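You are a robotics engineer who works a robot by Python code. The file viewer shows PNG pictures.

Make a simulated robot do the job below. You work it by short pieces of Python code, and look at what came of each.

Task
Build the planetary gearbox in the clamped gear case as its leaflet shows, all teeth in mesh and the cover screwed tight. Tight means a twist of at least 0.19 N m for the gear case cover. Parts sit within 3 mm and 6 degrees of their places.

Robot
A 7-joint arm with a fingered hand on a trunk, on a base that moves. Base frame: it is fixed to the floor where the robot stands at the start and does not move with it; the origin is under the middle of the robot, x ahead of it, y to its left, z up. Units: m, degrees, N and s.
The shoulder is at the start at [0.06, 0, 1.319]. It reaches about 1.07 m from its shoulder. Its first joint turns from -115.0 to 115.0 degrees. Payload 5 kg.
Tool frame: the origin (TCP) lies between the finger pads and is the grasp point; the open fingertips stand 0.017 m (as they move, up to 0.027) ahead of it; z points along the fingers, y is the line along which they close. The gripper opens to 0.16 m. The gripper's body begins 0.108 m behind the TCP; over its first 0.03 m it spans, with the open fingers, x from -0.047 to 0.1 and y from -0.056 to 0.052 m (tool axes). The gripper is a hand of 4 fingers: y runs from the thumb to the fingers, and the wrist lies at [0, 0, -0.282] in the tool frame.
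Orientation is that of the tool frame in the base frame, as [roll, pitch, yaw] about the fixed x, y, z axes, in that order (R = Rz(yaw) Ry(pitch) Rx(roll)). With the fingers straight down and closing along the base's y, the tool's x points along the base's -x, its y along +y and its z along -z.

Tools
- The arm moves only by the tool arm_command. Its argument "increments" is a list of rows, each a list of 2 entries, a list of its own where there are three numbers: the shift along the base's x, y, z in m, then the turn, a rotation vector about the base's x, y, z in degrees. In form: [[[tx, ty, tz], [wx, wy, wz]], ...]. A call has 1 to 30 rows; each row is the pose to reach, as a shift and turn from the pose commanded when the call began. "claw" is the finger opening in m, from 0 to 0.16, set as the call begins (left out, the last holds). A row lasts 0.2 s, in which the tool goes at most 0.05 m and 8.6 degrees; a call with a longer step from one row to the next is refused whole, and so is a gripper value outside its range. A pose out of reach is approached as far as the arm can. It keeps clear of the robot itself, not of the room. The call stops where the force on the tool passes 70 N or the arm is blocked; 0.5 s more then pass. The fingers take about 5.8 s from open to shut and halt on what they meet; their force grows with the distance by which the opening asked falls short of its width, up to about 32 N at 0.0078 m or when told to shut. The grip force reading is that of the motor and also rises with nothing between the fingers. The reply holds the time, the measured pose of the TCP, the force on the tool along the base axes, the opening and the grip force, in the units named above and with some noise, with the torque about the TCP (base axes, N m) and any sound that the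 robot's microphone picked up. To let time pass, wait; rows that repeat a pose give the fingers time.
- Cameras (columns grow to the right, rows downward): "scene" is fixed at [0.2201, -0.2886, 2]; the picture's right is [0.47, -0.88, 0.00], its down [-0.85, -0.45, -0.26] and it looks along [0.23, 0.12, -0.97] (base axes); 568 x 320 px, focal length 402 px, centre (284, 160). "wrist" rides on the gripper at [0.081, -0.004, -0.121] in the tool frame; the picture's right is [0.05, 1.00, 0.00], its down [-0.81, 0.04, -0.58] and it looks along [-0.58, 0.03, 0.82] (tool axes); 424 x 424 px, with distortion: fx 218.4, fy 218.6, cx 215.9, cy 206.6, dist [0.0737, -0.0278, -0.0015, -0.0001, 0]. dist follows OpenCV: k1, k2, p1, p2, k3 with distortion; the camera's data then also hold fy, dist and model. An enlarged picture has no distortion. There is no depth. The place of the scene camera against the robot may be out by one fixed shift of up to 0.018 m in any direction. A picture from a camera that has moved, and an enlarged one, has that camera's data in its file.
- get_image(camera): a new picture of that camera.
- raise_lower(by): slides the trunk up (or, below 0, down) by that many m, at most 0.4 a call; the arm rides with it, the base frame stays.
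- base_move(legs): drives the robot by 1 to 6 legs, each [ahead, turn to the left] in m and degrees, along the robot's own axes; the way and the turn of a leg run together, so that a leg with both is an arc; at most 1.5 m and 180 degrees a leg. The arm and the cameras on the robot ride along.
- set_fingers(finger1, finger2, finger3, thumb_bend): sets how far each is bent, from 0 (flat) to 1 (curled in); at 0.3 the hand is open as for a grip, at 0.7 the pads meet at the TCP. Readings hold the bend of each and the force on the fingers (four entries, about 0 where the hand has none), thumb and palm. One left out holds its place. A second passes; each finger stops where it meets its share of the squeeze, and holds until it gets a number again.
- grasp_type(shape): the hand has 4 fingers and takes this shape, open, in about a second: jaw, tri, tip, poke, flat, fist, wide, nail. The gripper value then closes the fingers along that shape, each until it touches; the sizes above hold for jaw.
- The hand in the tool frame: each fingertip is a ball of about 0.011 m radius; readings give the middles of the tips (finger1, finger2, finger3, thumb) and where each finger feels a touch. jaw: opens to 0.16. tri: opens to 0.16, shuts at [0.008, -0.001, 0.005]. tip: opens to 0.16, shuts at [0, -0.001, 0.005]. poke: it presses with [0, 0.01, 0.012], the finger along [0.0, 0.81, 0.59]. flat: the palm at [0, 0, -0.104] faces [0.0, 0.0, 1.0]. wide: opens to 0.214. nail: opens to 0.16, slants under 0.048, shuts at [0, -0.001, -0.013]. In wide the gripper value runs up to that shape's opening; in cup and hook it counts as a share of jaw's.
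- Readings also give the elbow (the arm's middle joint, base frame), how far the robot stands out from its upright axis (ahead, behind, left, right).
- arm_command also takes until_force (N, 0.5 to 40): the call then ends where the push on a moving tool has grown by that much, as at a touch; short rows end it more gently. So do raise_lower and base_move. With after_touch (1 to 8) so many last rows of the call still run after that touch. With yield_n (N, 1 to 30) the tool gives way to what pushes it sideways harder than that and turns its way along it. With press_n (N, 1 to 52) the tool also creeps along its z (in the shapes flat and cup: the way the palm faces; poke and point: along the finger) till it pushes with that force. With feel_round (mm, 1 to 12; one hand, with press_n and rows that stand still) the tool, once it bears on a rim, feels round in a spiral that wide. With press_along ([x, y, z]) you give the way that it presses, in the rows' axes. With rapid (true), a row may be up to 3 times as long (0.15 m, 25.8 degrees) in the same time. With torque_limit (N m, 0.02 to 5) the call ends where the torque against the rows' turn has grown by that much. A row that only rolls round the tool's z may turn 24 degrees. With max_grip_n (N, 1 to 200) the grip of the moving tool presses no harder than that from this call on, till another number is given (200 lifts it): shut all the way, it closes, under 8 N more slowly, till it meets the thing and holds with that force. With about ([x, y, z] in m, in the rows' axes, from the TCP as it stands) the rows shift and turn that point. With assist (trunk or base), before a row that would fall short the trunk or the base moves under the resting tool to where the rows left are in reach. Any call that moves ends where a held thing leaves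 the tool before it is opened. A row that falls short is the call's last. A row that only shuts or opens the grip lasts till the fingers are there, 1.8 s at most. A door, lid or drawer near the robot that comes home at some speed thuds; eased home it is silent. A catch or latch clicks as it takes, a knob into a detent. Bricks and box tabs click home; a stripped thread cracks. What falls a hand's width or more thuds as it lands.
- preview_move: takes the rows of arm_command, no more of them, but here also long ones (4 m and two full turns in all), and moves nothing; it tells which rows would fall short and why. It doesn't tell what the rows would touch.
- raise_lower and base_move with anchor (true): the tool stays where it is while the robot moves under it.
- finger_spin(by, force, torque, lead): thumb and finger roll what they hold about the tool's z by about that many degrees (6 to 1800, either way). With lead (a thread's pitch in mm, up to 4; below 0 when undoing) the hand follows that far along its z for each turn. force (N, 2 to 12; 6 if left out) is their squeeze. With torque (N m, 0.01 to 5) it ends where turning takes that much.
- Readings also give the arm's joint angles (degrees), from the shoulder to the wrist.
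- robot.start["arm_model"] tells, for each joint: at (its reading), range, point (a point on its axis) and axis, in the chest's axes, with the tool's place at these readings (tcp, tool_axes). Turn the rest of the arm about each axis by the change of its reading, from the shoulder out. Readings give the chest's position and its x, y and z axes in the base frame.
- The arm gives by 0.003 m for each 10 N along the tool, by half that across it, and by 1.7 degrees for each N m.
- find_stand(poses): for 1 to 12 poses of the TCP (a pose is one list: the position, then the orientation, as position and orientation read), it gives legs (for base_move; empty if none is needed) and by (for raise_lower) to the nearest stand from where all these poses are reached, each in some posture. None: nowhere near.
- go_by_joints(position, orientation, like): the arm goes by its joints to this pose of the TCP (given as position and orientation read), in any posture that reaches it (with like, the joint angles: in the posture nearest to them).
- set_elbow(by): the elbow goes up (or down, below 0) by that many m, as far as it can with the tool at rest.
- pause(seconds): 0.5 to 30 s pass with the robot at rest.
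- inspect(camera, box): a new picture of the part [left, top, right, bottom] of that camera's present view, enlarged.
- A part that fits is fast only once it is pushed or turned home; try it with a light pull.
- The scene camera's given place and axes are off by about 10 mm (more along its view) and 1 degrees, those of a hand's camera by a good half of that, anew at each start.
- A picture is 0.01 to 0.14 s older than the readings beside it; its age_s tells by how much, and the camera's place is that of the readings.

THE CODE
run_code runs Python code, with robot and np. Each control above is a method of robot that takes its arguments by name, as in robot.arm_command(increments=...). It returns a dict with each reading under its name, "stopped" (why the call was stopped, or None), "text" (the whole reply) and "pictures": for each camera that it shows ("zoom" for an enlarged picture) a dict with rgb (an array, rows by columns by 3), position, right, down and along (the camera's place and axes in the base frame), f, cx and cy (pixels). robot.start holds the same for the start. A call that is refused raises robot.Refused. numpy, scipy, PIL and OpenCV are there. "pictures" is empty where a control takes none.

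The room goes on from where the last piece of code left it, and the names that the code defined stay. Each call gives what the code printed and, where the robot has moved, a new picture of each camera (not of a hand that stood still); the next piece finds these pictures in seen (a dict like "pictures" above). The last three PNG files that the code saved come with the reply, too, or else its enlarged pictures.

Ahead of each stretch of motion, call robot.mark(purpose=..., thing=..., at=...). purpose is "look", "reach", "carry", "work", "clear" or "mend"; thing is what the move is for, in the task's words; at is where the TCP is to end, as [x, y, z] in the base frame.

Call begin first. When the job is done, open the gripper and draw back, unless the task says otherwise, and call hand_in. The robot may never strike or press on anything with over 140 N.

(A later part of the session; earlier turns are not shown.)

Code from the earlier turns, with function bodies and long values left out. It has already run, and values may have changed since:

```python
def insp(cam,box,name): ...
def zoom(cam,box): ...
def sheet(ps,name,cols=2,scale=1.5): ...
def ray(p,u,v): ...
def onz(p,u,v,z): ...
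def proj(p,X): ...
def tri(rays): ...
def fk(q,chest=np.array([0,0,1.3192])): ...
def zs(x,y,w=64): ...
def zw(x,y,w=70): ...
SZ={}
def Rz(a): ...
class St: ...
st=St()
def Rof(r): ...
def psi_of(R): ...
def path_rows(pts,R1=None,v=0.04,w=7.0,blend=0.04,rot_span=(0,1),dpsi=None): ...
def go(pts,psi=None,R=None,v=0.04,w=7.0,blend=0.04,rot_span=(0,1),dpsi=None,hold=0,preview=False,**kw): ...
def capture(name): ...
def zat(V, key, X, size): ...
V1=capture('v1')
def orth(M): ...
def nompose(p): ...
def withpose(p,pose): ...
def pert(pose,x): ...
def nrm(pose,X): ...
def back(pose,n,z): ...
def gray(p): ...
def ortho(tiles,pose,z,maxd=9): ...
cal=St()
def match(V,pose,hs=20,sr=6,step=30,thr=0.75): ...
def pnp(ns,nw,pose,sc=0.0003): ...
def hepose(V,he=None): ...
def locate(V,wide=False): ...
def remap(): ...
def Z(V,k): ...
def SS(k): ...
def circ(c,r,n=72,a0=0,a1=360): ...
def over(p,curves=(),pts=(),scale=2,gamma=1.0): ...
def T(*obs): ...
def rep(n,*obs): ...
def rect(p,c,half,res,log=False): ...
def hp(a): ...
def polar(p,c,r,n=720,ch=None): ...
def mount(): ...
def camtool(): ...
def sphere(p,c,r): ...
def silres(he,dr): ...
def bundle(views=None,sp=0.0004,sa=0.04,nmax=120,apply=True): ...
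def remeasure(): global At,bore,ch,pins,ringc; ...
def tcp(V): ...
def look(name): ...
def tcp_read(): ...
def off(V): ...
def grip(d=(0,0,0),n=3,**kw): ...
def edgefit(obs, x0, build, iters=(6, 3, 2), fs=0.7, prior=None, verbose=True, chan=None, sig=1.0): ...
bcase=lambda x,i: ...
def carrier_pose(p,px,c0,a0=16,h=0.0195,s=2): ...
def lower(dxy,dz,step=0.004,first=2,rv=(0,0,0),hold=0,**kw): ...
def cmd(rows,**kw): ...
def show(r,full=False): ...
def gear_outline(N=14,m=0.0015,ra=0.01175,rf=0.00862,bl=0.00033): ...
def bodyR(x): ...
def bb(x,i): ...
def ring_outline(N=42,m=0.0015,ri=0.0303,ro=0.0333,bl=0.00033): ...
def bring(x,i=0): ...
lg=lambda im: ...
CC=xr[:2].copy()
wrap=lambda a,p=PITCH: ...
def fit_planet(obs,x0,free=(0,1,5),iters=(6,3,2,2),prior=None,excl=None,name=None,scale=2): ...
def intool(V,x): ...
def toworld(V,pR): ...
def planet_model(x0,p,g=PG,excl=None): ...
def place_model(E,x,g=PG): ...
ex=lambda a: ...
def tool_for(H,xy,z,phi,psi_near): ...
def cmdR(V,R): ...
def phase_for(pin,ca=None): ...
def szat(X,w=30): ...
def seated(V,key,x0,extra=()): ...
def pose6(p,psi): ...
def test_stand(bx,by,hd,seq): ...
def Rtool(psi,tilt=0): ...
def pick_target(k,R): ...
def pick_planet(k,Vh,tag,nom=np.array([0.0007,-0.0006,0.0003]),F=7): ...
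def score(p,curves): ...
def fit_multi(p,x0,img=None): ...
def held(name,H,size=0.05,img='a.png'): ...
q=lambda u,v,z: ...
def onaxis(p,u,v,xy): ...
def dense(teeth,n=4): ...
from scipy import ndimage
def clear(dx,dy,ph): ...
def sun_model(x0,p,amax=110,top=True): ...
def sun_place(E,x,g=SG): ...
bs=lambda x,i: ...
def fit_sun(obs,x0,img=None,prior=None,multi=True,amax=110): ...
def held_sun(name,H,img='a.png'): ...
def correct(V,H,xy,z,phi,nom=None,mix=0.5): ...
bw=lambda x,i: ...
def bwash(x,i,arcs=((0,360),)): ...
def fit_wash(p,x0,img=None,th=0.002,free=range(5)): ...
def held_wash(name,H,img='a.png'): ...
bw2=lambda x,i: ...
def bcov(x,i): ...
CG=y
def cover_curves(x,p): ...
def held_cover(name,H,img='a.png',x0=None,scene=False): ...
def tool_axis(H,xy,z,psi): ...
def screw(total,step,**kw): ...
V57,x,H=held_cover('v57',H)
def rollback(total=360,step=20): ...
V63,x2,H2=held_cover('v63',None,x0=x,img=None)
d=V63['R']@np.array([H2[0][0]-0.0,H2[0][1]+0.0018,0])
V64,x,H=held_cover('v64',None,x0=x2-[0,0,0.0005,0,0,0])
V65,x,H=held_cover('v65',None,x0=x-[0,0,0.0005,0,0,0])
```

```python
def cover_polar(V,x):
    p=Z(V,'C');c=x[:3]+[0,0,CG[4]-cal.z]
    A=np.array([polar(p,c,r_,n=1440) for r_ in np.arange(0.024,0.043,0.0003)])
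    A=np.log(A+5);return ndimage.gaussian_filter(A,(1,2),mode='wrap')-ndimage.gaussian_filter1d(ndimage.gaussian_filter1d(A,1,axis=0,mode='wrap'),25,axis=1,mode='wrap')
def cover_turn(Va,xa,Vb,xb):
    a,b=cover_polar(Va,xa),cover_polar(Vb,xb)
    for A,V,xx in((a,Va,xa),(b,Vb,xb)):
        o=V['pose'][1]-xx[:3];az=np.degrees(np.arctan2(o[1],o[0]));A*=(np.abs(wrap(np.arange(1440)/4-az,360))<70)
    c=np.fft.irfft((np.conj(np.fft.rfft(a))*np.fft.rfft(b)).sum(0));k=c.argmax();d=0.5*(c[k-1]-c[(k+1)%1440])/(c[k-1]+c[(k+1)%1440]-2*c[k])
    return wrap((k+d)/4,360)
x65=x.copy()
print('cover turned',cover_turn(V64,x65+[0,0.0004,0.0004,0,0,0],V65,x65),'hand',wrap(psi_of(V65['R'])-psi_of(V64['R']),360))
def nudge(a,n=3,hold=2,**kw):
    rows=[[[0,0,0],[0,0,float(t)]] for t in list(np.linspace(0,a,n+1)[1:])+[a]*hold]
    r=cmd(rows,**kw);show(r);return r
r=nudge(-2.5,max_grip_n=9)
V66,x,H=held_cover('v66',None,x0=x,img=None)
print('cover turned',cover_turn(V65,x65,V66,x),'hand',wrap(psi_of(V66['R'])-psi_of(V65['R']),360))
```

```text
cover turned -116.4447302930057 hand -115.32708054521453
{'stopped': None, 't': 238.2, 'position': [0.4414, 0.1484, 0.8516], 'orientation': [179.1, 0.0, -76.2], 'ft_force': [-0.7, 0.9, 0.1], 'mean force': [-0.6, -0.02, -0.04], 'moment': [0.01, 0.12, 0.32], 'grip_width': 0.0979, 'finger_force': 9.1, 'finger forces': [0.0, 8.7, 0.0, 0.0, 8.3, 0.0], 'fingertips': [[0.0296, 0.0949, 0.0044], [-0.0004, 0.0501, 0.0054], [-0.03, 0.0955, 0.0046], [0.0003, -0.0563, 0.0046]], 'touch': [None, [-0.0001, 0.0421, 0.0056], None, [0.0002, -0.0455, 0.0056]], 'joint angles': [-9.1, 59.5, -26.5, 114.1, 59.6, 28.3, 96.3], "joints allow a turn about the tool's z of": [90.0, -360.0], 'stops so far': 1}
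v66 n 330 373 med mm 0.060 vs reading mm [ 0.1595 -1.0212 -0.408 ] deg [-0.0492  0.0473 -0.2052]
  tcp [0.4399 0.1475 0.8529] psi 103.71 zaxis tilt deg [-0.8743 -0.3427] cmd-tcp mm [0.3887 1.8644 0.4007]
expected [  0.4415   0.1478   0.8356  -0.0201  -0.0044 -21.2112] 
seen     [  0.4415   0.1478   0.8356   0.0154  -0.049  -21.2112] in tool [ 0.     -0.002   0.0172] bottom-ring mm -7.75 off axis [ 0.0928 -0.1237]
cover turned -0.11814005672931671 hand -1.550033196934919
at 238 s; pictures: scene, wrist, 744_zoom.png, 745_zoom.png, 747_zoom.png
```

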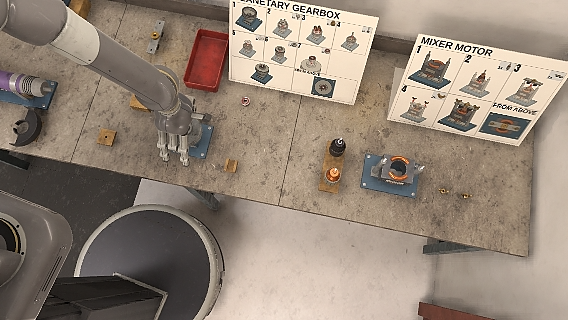

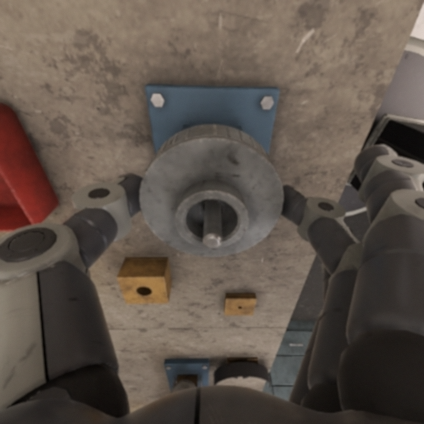

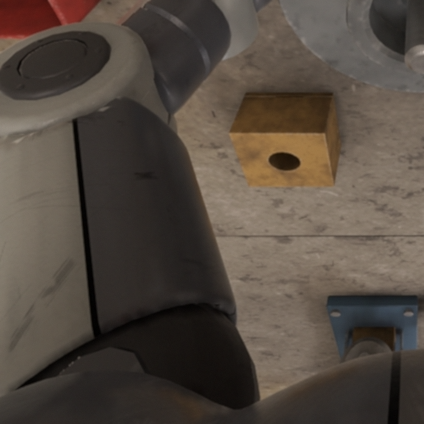

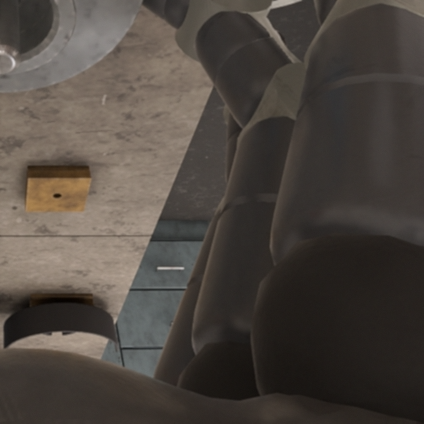

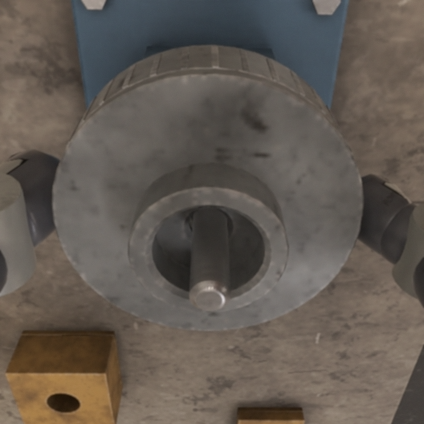

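```python
import inspect as _i
B0=np.array([0.632,0.062,cal.z+0.007])
sb=szat(B0,30)
full=robot.get_image(camera='scene')['pictures']['scene']
sheet([Z(V1,'bearing'),Z(V57,'bearing'),SS('bearing'),sb],'a.png',2,1.5)
sheet([full],'b.png',1,2)
for p in [Z(V1,'bearing'),Z(V57,'bearing'),SS('bearing'),sb]: print(p['rgb'].shape,p['position'],p['f'])
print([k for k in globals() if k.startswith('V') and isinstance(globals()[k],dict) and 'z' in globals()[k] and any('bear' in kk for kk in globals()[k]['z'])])
print(CG)
print(st.last['text'])
print(list(SZ.keys()), list(V1['z'].keys()))
```

```text
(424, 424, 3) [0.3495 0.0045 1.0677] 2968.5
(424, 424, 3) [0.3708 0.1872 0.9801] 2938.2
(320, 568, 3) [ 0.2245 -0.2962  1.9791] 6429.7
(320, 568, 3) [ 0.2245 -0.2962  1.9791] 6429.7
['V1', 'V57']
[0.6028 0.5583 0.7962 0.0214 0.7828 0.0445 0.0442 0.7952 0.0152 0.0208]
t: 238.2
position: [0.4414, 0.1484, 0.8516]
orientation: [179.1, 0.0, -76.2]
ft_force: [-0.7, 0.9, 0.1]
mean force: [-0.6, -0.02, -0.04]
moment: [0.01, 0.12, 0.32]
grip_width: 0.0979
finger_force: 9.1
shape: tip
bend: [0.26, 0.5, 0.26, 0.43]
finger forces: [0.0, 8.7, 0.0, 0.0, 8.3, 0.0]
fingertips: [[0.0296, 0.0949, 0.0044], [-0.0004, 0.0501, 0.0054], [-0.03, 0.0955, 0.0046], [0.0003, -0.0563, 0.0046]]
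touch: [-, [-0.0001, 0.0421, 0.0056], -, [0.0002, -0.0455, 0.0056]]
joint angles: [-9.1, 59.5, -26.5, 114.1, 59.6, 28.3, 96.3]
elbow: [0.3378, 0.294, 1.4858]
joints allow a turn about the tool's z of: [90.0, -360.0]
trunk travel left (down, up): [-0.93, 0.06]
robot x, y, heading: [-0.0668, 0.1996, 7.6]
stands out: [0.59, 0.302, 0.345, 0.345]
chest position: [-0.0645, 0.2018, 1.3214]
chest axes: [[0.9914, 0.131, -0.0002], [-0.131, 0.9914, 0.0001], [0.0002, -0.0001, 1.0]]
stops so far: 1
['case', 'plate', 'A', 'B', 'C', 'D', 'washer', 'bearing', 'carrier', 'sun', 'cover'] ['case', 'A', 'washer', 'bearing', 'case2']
at 238 s; pictures: a.png, b.png
```

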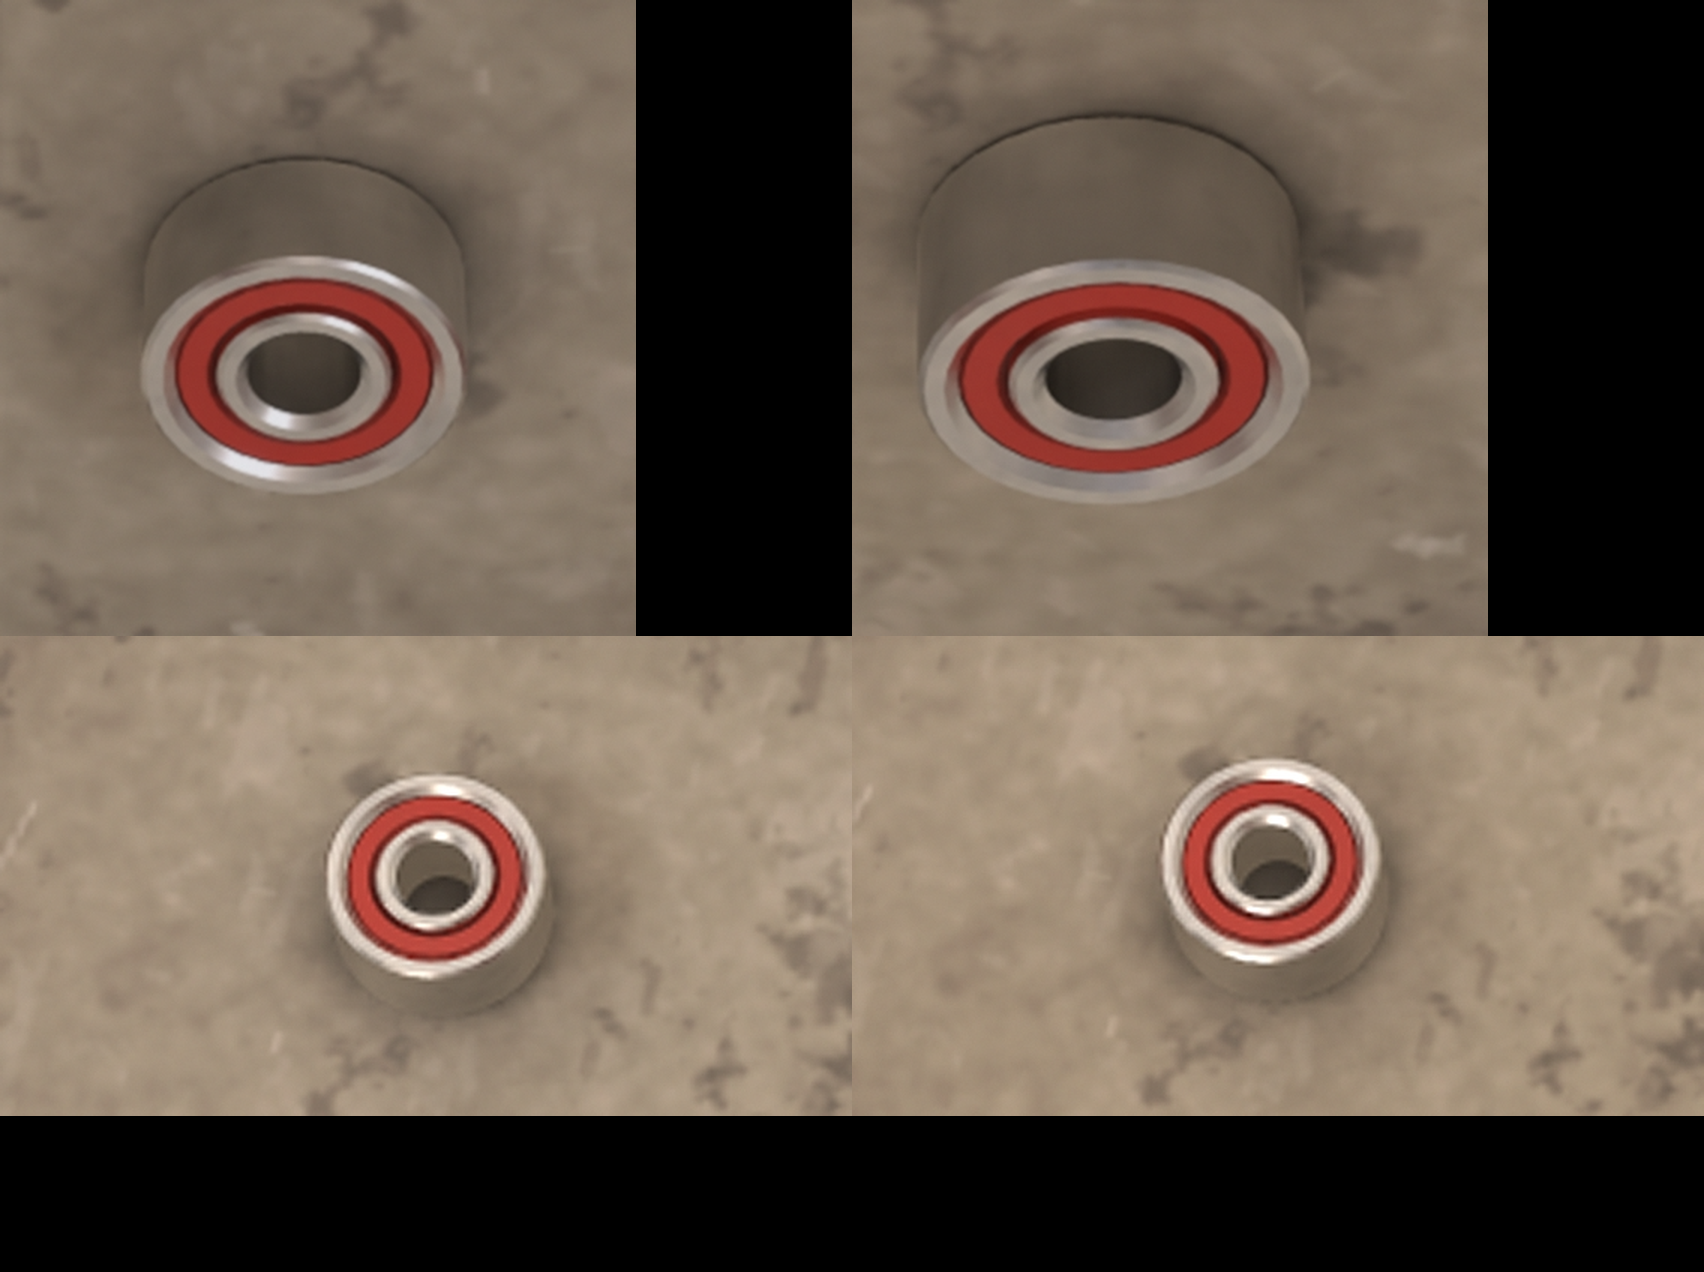

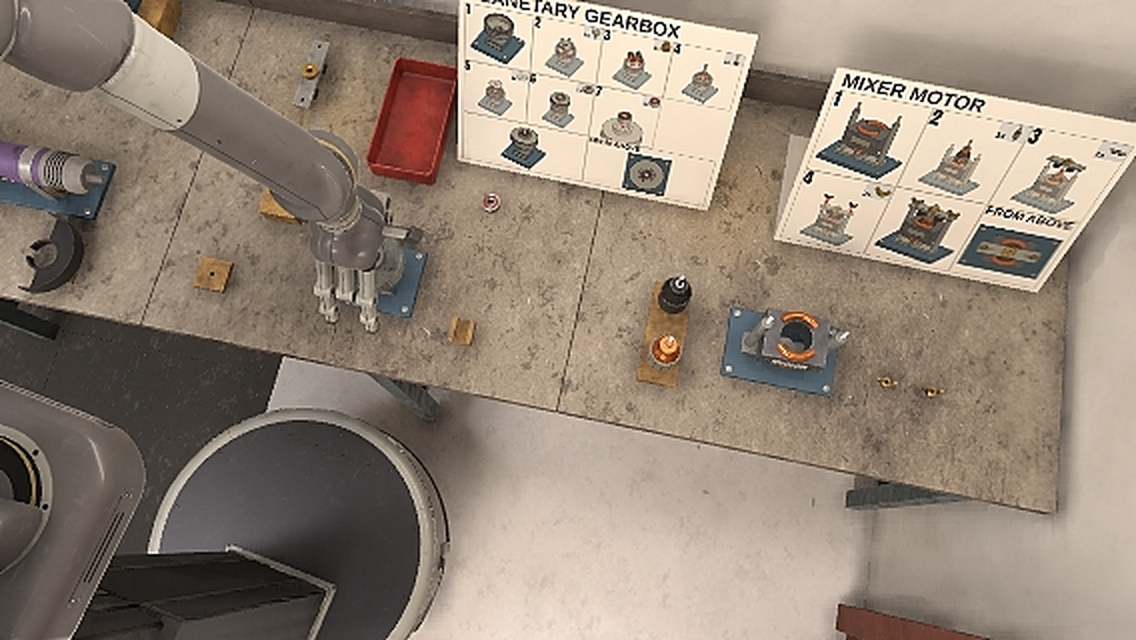

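```python
obs=[Z(V1,'bearing'),Z(V57,'bearing'),sb]
Bt=rep('bearing top',(obs[0],304,374,1.5),(obs[1],1114-852,380,1.5),(sb,1271-852,860-636,1.5))
def bld(x,i):
    p=obs[i];c=np.r_[x[:2],0];az=np.degrees(np.arctan2(*(p['position']-c)[[1,0]]))
    return [(circ(c+[0,0,x[2]],x[3],60,az-180,az+180),0),(circ(c+[0,0,x[4]],x[5],30,az-60,az+60),0),(circ(c+[0,0,x[6]],x[7],40,az-180,az+180),0)]
xb=edgefit(obs,[Bt[0],Bt[1],Bt[2],0.015,cal.z+0.0005,0.015,Bt[2]-0.001,0.0052],bld,iters=(8,5,3,2))
print((xb[[2,4,6]]-cal.z)*1e3,xb[[3,5,7]]*1e3)
sheet([over(p,[c for c,_ in bld(xb,i)],scale=2) for i,p in enumerate(obs)],'a.png',2,0.8)
l1=robot.inspect(camera='scene',box=[285,38,341,74])['pictures']['zoom']
l2=robot.inspect(camera='scene',box=[235,57,291,89])['pictures']['zoom']
l3=robot.inspect(camera='scene',box=[296,70,352,102])['pictures']['zoom']
l4=robot.inspect(camera='scene',box=[255,36,311,68])['pictures']['zoom']
sheet([l4,l1,l2,l3],'b.png',2,1.5)
```

```text
bearing top [0.6316 0.0624 0.7707] h 12.91 [0.1  0.05 0.07]
fit [0.6314 0.0624 0.7711 0.0149 0.7581 0.0148 0.7707 0.0053] med px 0.28
[13.3286  0.2521 12.8598] [14.9133 14.8398  5.2534]
at 238 s; pictures: a.png, b.png
```

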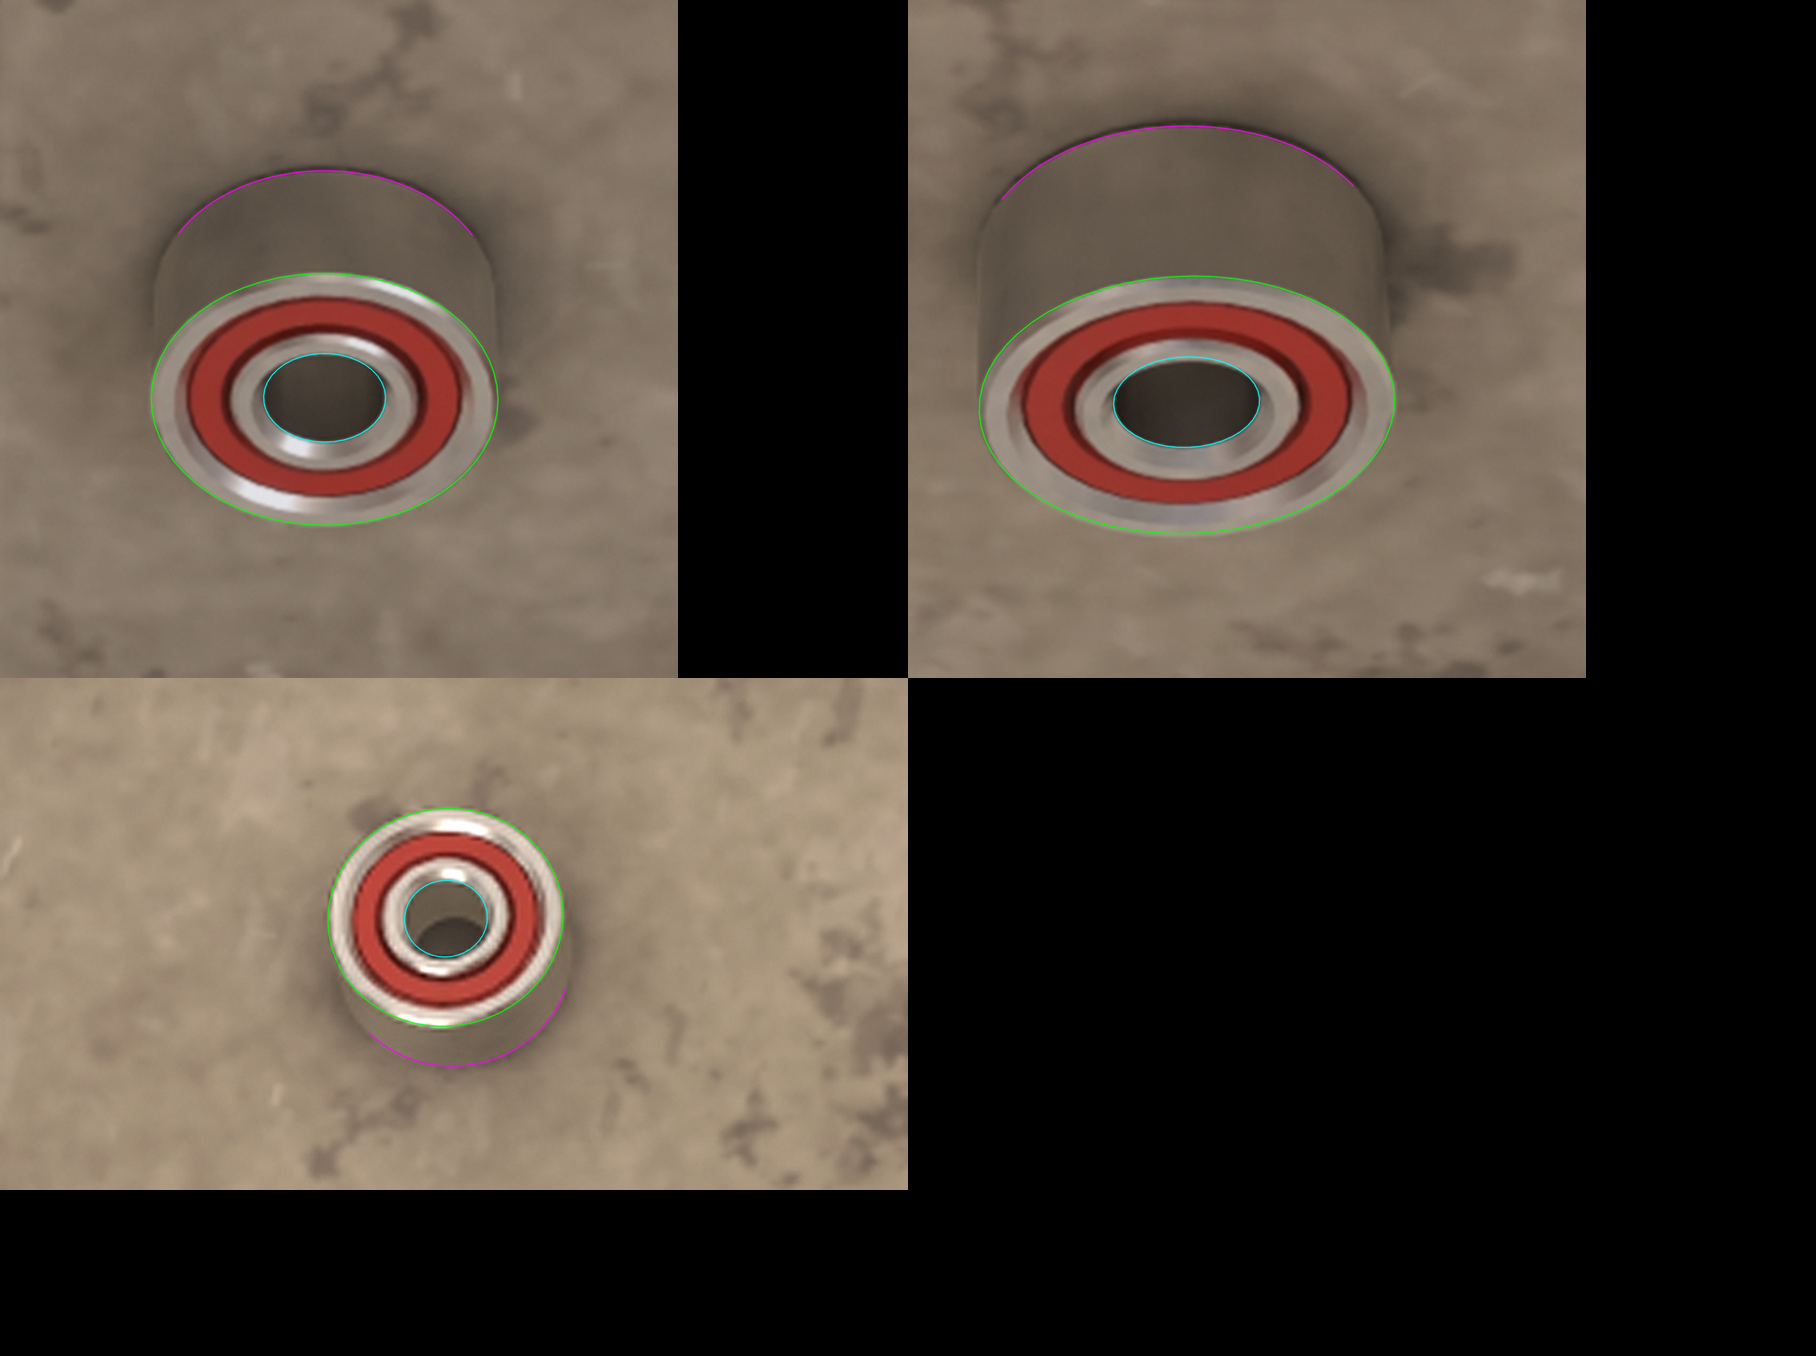

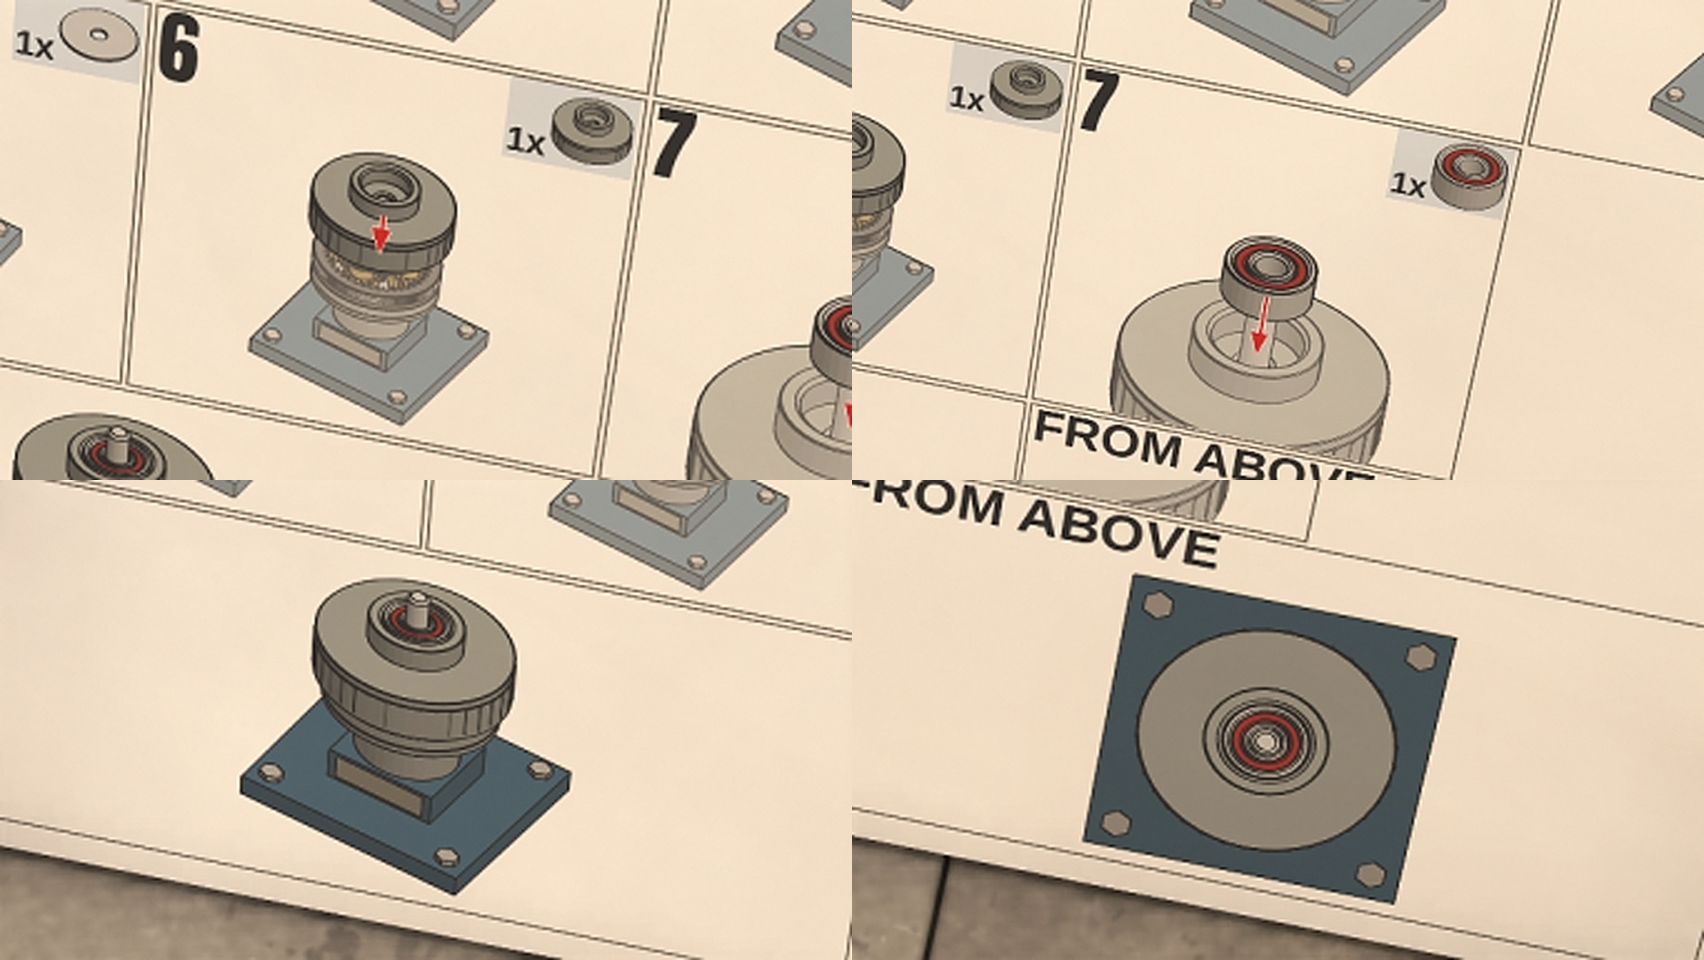

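```python
V70=look('V70')
w=robot.get_image(camera='wrist')['pictures']['wrist']
f2=V70['tcp']+V70['R']@np.array([0,0.050,0.002]);th=V70['tcp']+V70['R']@np.array([0,-0.056,0.002])
zat(V70,'f2',f2,0.06);zat(V70,'th',th,0.06);zat(V70,'boss',np.r_[CC,0.877],0.06)
sheet([w,Z(V70,'boss'),Z(V70,'th'),Z(V70,'f2')],'a.png',2,1.6)
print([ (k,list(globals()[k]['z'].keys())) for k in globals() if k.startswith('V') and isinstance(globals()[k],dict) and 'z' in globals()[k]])
print(V70.keys())
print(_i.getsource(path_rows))
```

```text
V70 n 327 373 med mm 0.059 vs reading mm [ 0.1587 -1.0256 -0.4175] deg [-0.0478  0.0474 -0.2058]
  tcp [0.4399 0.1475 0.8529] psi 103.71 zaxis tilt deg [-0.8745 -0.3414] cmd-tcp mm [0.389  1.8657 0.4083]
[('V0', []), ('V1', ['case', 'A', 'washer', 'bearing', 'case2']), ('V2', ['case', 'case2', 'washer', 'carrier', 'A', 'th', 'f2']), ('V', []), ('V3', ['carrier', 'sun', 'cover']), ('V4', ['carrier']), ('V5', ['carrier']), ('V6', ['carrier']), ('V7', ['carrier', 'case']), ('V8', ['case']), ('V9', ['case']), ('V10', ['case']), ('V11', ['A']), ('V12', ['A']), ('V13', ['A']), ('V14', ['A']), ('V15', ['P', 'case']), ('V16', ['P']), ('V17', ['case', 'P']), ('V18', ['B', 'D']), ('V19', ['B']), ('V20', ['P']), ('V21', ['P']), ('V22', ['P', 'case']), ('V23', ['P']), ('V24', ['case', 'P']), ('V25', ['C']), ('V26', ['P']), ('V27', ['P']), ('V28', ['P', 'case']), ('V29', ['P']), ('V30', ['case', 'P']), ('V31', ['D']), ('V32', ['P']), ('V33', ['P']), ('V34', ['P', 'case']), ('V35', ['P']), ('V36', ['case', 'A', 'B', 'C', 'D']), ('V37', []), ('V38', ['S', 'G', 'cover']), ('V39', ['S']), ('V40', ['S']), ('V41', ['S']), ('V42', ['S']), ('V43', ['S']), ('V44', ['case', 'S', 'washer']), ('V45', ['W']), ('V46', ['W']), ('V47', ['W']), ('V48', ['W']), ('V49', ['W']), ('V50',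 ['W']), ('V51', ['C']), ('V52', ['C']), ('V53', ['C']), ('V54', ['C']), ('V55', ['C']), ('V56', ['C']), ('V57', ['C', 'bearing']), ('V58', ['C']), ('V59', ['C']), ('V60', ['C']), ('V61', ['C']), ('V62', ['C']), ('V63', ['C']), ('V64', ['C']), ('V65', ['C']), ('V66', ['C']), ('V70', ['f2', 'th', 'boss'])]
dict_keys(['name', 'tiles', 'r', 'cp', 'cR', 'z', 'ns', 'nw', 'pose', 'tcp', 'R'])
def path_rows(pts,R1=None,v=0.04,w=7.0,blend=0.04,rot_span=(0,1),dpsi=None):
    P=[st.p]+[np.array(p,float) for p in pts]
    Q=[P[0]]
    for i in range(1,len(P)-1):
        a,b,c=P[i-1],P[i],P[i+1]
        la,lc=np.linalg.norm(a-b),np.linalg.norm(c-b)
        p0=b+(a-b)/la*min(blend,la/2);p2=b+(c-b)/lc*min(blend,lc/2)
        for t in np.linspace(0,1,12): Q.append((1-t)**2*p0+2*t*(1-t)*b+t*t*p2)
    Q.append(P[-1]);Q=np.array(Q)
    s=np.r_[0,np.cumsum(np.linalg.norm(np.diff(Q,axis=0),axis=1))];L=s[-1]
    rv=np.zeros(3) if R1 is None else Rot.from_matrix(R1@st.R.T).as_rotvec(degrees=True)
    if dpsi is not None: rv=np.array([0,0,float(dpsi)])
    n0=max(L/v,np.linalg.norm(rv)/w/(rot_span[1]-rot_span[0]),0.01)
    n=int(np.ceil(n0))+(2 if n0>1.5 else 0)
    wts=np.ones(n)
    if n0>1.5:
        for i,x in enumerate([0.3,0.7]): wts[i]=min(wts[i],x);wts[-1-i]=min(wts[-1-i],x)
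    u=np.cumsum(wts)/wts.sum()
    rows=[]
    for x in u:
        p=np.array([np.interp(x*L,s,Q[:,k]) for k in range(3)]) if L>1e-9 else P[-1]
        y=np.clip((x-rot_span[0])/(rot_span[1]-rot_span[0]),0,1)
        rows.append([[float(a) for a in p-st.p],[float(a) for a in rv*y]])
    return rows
at 238 s; pictures: a.png
```

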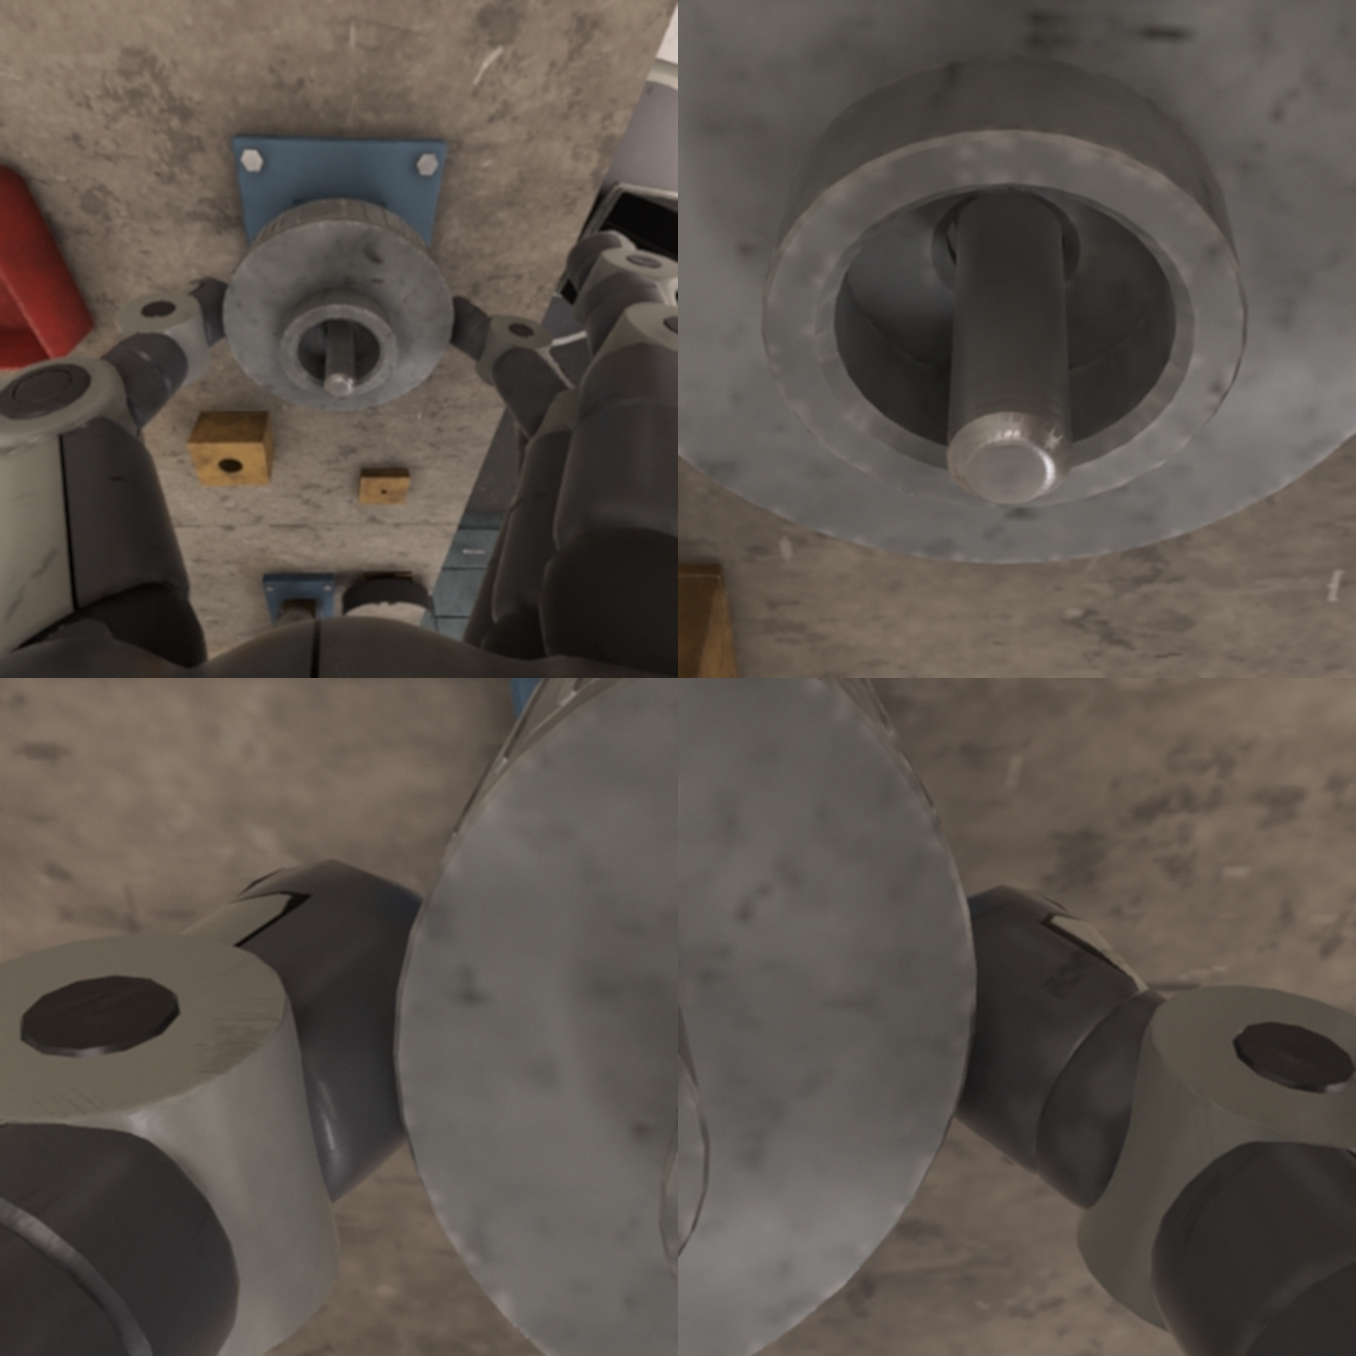

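```python
BC=xb[:2].copy();BH=0.0135
Rb=Rtool(120,1.0)
# the middle between the tips lies at y=-0.001 in the tool frame
hov=np.r_[BC,cal.z+0.042]-Rb@np.array([0,-0.001,0])*[1,1,0]+[0.0005,0.0005,0]
up=np.r_[st.p[:2],0.922]
print(robot.preview_move(increments=path_rows([up,[0.61,0.072,0.905],hov-[0,0,0.022]],Rb,0.03))['text'])
robot.mark(purpose='clear',thing='gear case cover',at=[float(a) for a in up])
rows=[[[0,0,0],[0,0,0]]]*4+path_rows([up],None,0.025)
r=cmd(rows,claw=0.11);show(r)
if not r['stopped']:
    robot.mark(purpose='reach',thing='bearing',at=[float(BC[0]),float(BC[1]),float(cal.z+0.021)])
    r=go([[0.62,0.068,0.905],hov],R=Rb,v=0.028,blend=0.07,hold=1,claw=0.043)
    V71=look('V71');zat(V71,'B',np.r_[BC,cal.z+0.018],0.10);zat(V71,'b',np.r_[BC,cal.z+0.008],0.05)
    sc=szat(np.r_[CC,0.86],56)
    sheet([Z(V71,'B'),Z(V71,'b'),sc],'a.png',2,1.6)
```

```text
every row is in reach
fingertips at the last pose, as now bent (base frame): [[0.564, -0.012, 0.774], [0.588, 0.036, 0.773], [0.534, 0.039, 0.775], [0.679, 0.09, 0.772]]
{'stopped': None, 't': 241.0, 'position': [0.4406, 0.1494, 0.9212], 'orientation': [179.4, 0.0, -76.8], 'ft_force': [-0.9, -0.3, -0.5], 'moment': [0.0, 0.04, 0.0], 'grip_width': 0.1093, 'finger_force': 0.1, 'finger forces': [0.0, 0.0, 0.0, 0.0, 0.0, 0.1], 'fingertips': [[0.0303, 0.1257, -0.0142], [-0.0004, 0.0652, 0.0052], [-0.03, 0.1149, -0.0065], [-0.0008, -0.0673, 0.0045]], 'joint angles': [-14.5, 51.7, -33.6, 118.1, 51.1, 34.5, 101.0], "joints allow a turn about the tool's z of": [90.0, -360.0], 'stops so far': 1}
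{'stopped': None, 't': 244.2, 'position': [0.6307, 0.0636, 0.8003], 'orientation': [179.4, -0.3, -59.5], 'ft_force': [-0.5, 0.8, -0.3], 'moment': [-0.01, -0.04, 0.01], 'grip_width': 0.0445, 'finger_force': 0.0, 'finger forces': [0.1, 0.0, 0.1, 0.0, 0.1, 0.0], 'fingertips': [[0.0302, 0.1198, -0.0111], [-0.0004, 0.0316, 0.006], [-0.0295, 0.1228, -0.0129], [-0.0003, -0.0349, 0.0034]], 'joint angles': [1.8, 82.2, -32.8, 66.2, 34.8, 52.5, 97.5], "joints allow a turn about the tool's z of": [90.0, -320.0], 'stops so far': 1}
V71 n 173 184 med mm 0.043 vs reading mm [ 1.806  -0.8553  0.133 ] deg [-0.0714  0.0429  0.089 ]
  tcp [0.6306 0.0619 0.7997] psi 120.39 zaxis tilt deg [-0.36   -0.4104] cmd-tcp mm [0.4402 0.435  0.0706]
at 244 s; pictures: scene, wrist, a.png
```

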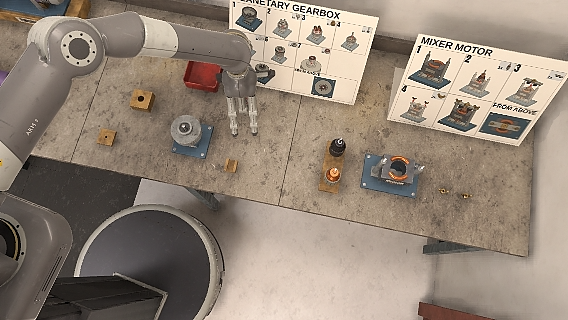

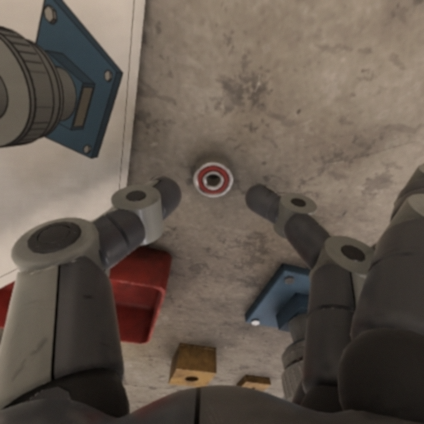

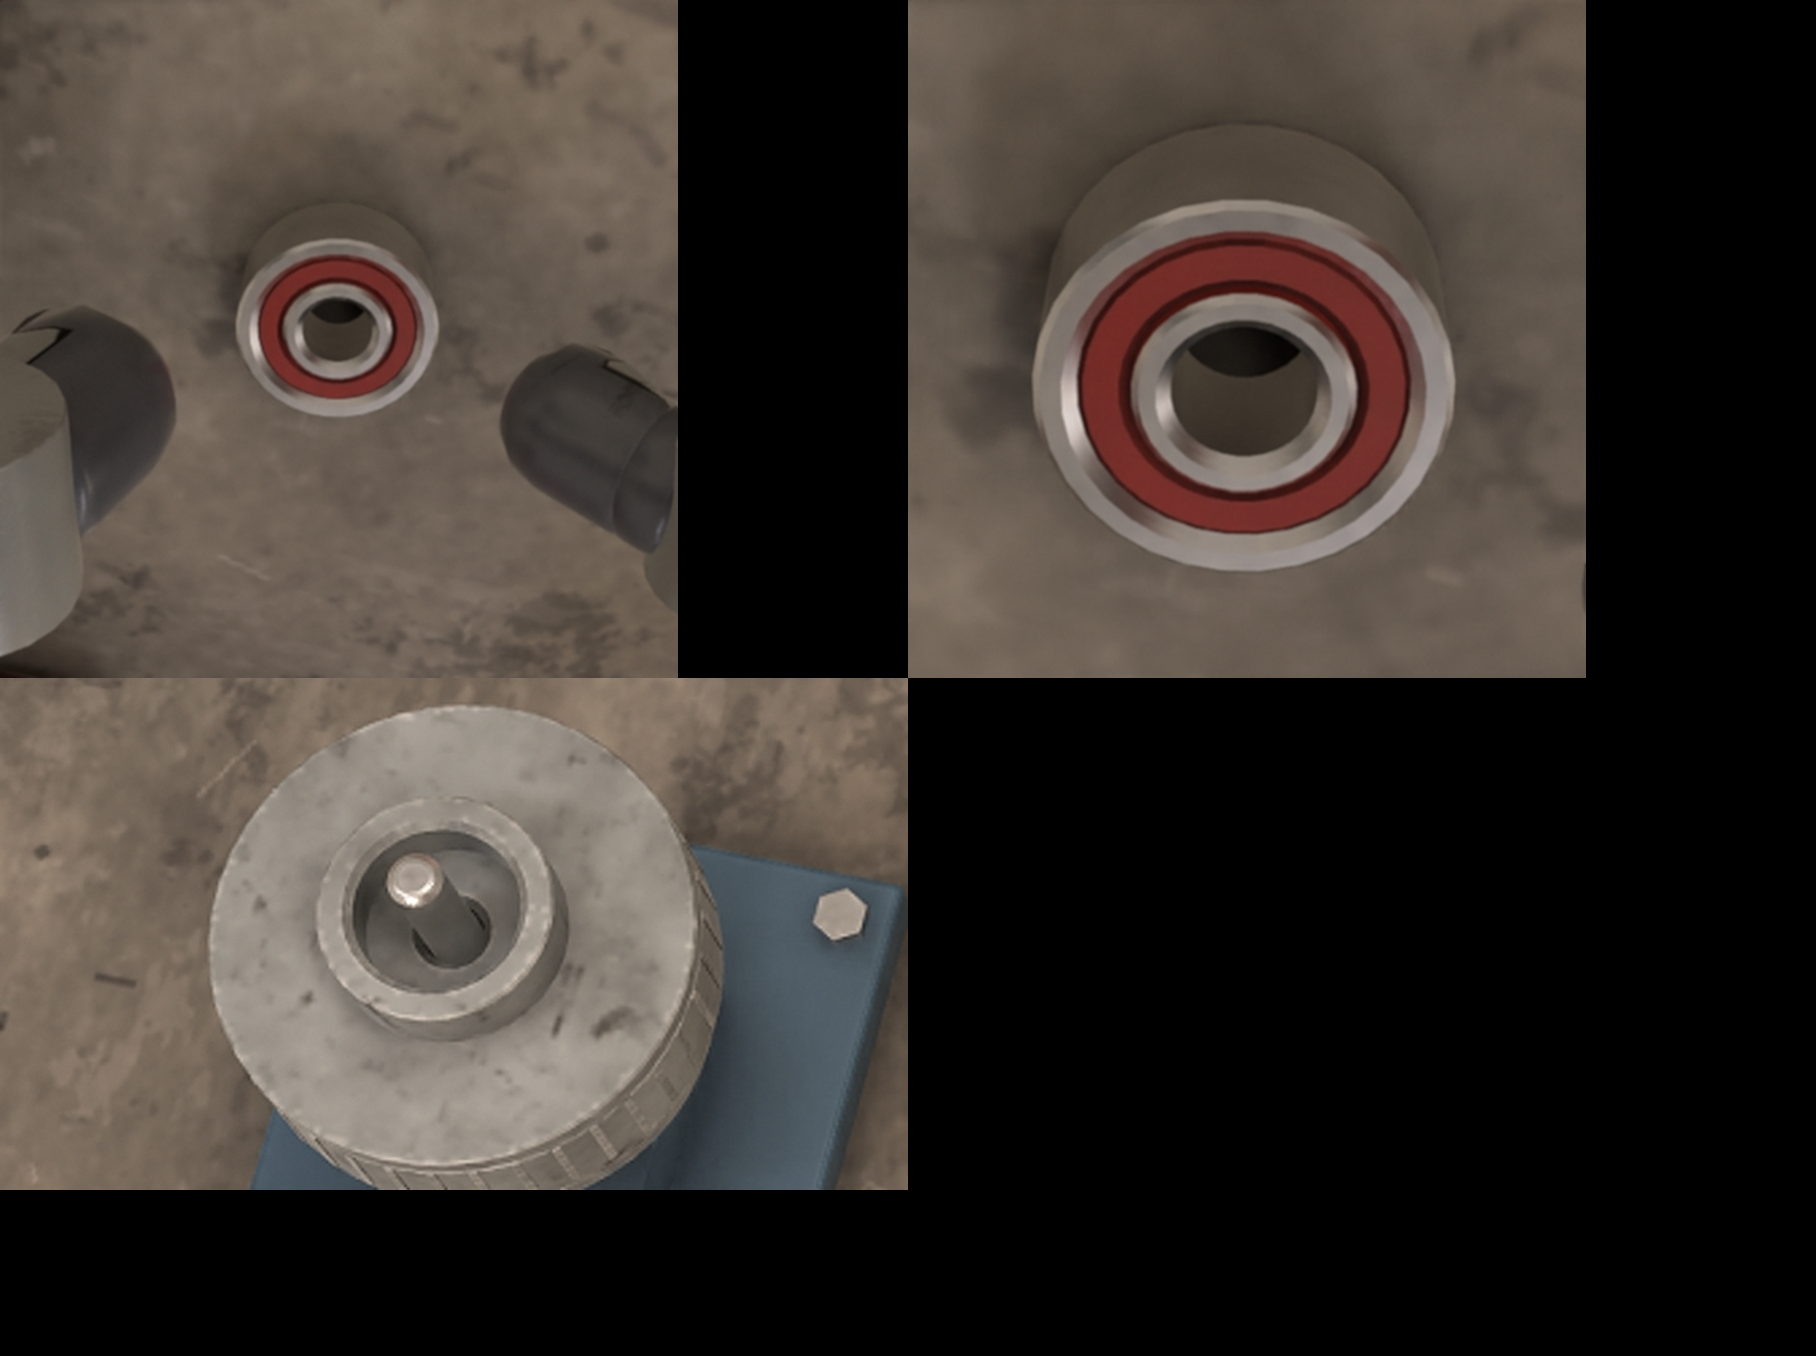

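```python
obs=[Z(V71,'b'),Z(V1,'bearing'),Z(V57,'bearing'),sb]
def bld2(x,i):
    p=obs[i];c=np.r_[x[:2],0]+(np.r_[x[8+2*(i-1):10+2*(i-1)],0] if i else 0);az=np.degrees(np.arctan2(*(p['position']-c)[[1,0]]))
    return [(circ(c+[0,0,x[2]],x[3],60,az-180,az+180),0),(circ(c+[0,0,cal.z],x[3],30,az-60,az+60),0),(circ(c+[0,0,x[4]],x[5],30,az+100,az+260),0),(circ(c+[0,0,x[6]],x[7],40,az-180,az+180),0)]
xb2=edgefit(obs,[BC[0],BC[1],cal.z+0.0134,0.0149,cal.z+0.012,0.0118,cal.z+0.0134,0.008]+[0]*6,bld2,iters=(5,3,2),prior=lambda x:x[8:]*1e4)
print(xb2[:2]*1e3,(xb2[[2,4,6]]-cal.z)*1e3,xb2[[3,5,7]]*1e3)
sheet([over(p,[c for c,_ in bld2(xb2,i)],scale=2) for i,p in enumerate(obs)],'a.png',2,0.7)
print('bearing in tool',V71['R'].T@(np.r_[xb2[:2],V71['tcp'][2]-0.007]-V71['tcp'])*1e3)
```

```text
fit [ 0.6314  0.0625  0.7708  0.0149  0.7704  0.012   0.7709  0.008   0.0003 -0.0001  0.0004 -0.0003  0.     -0.    ] med px 0.29
[631.4057  62.5252] [13.0194 12.6363 13.087 ] [14.9177 11.9859  8.0158]
bearing in tool [-0.128  -1.0545  6.9904]
at 244 s; pictures: a.png
```

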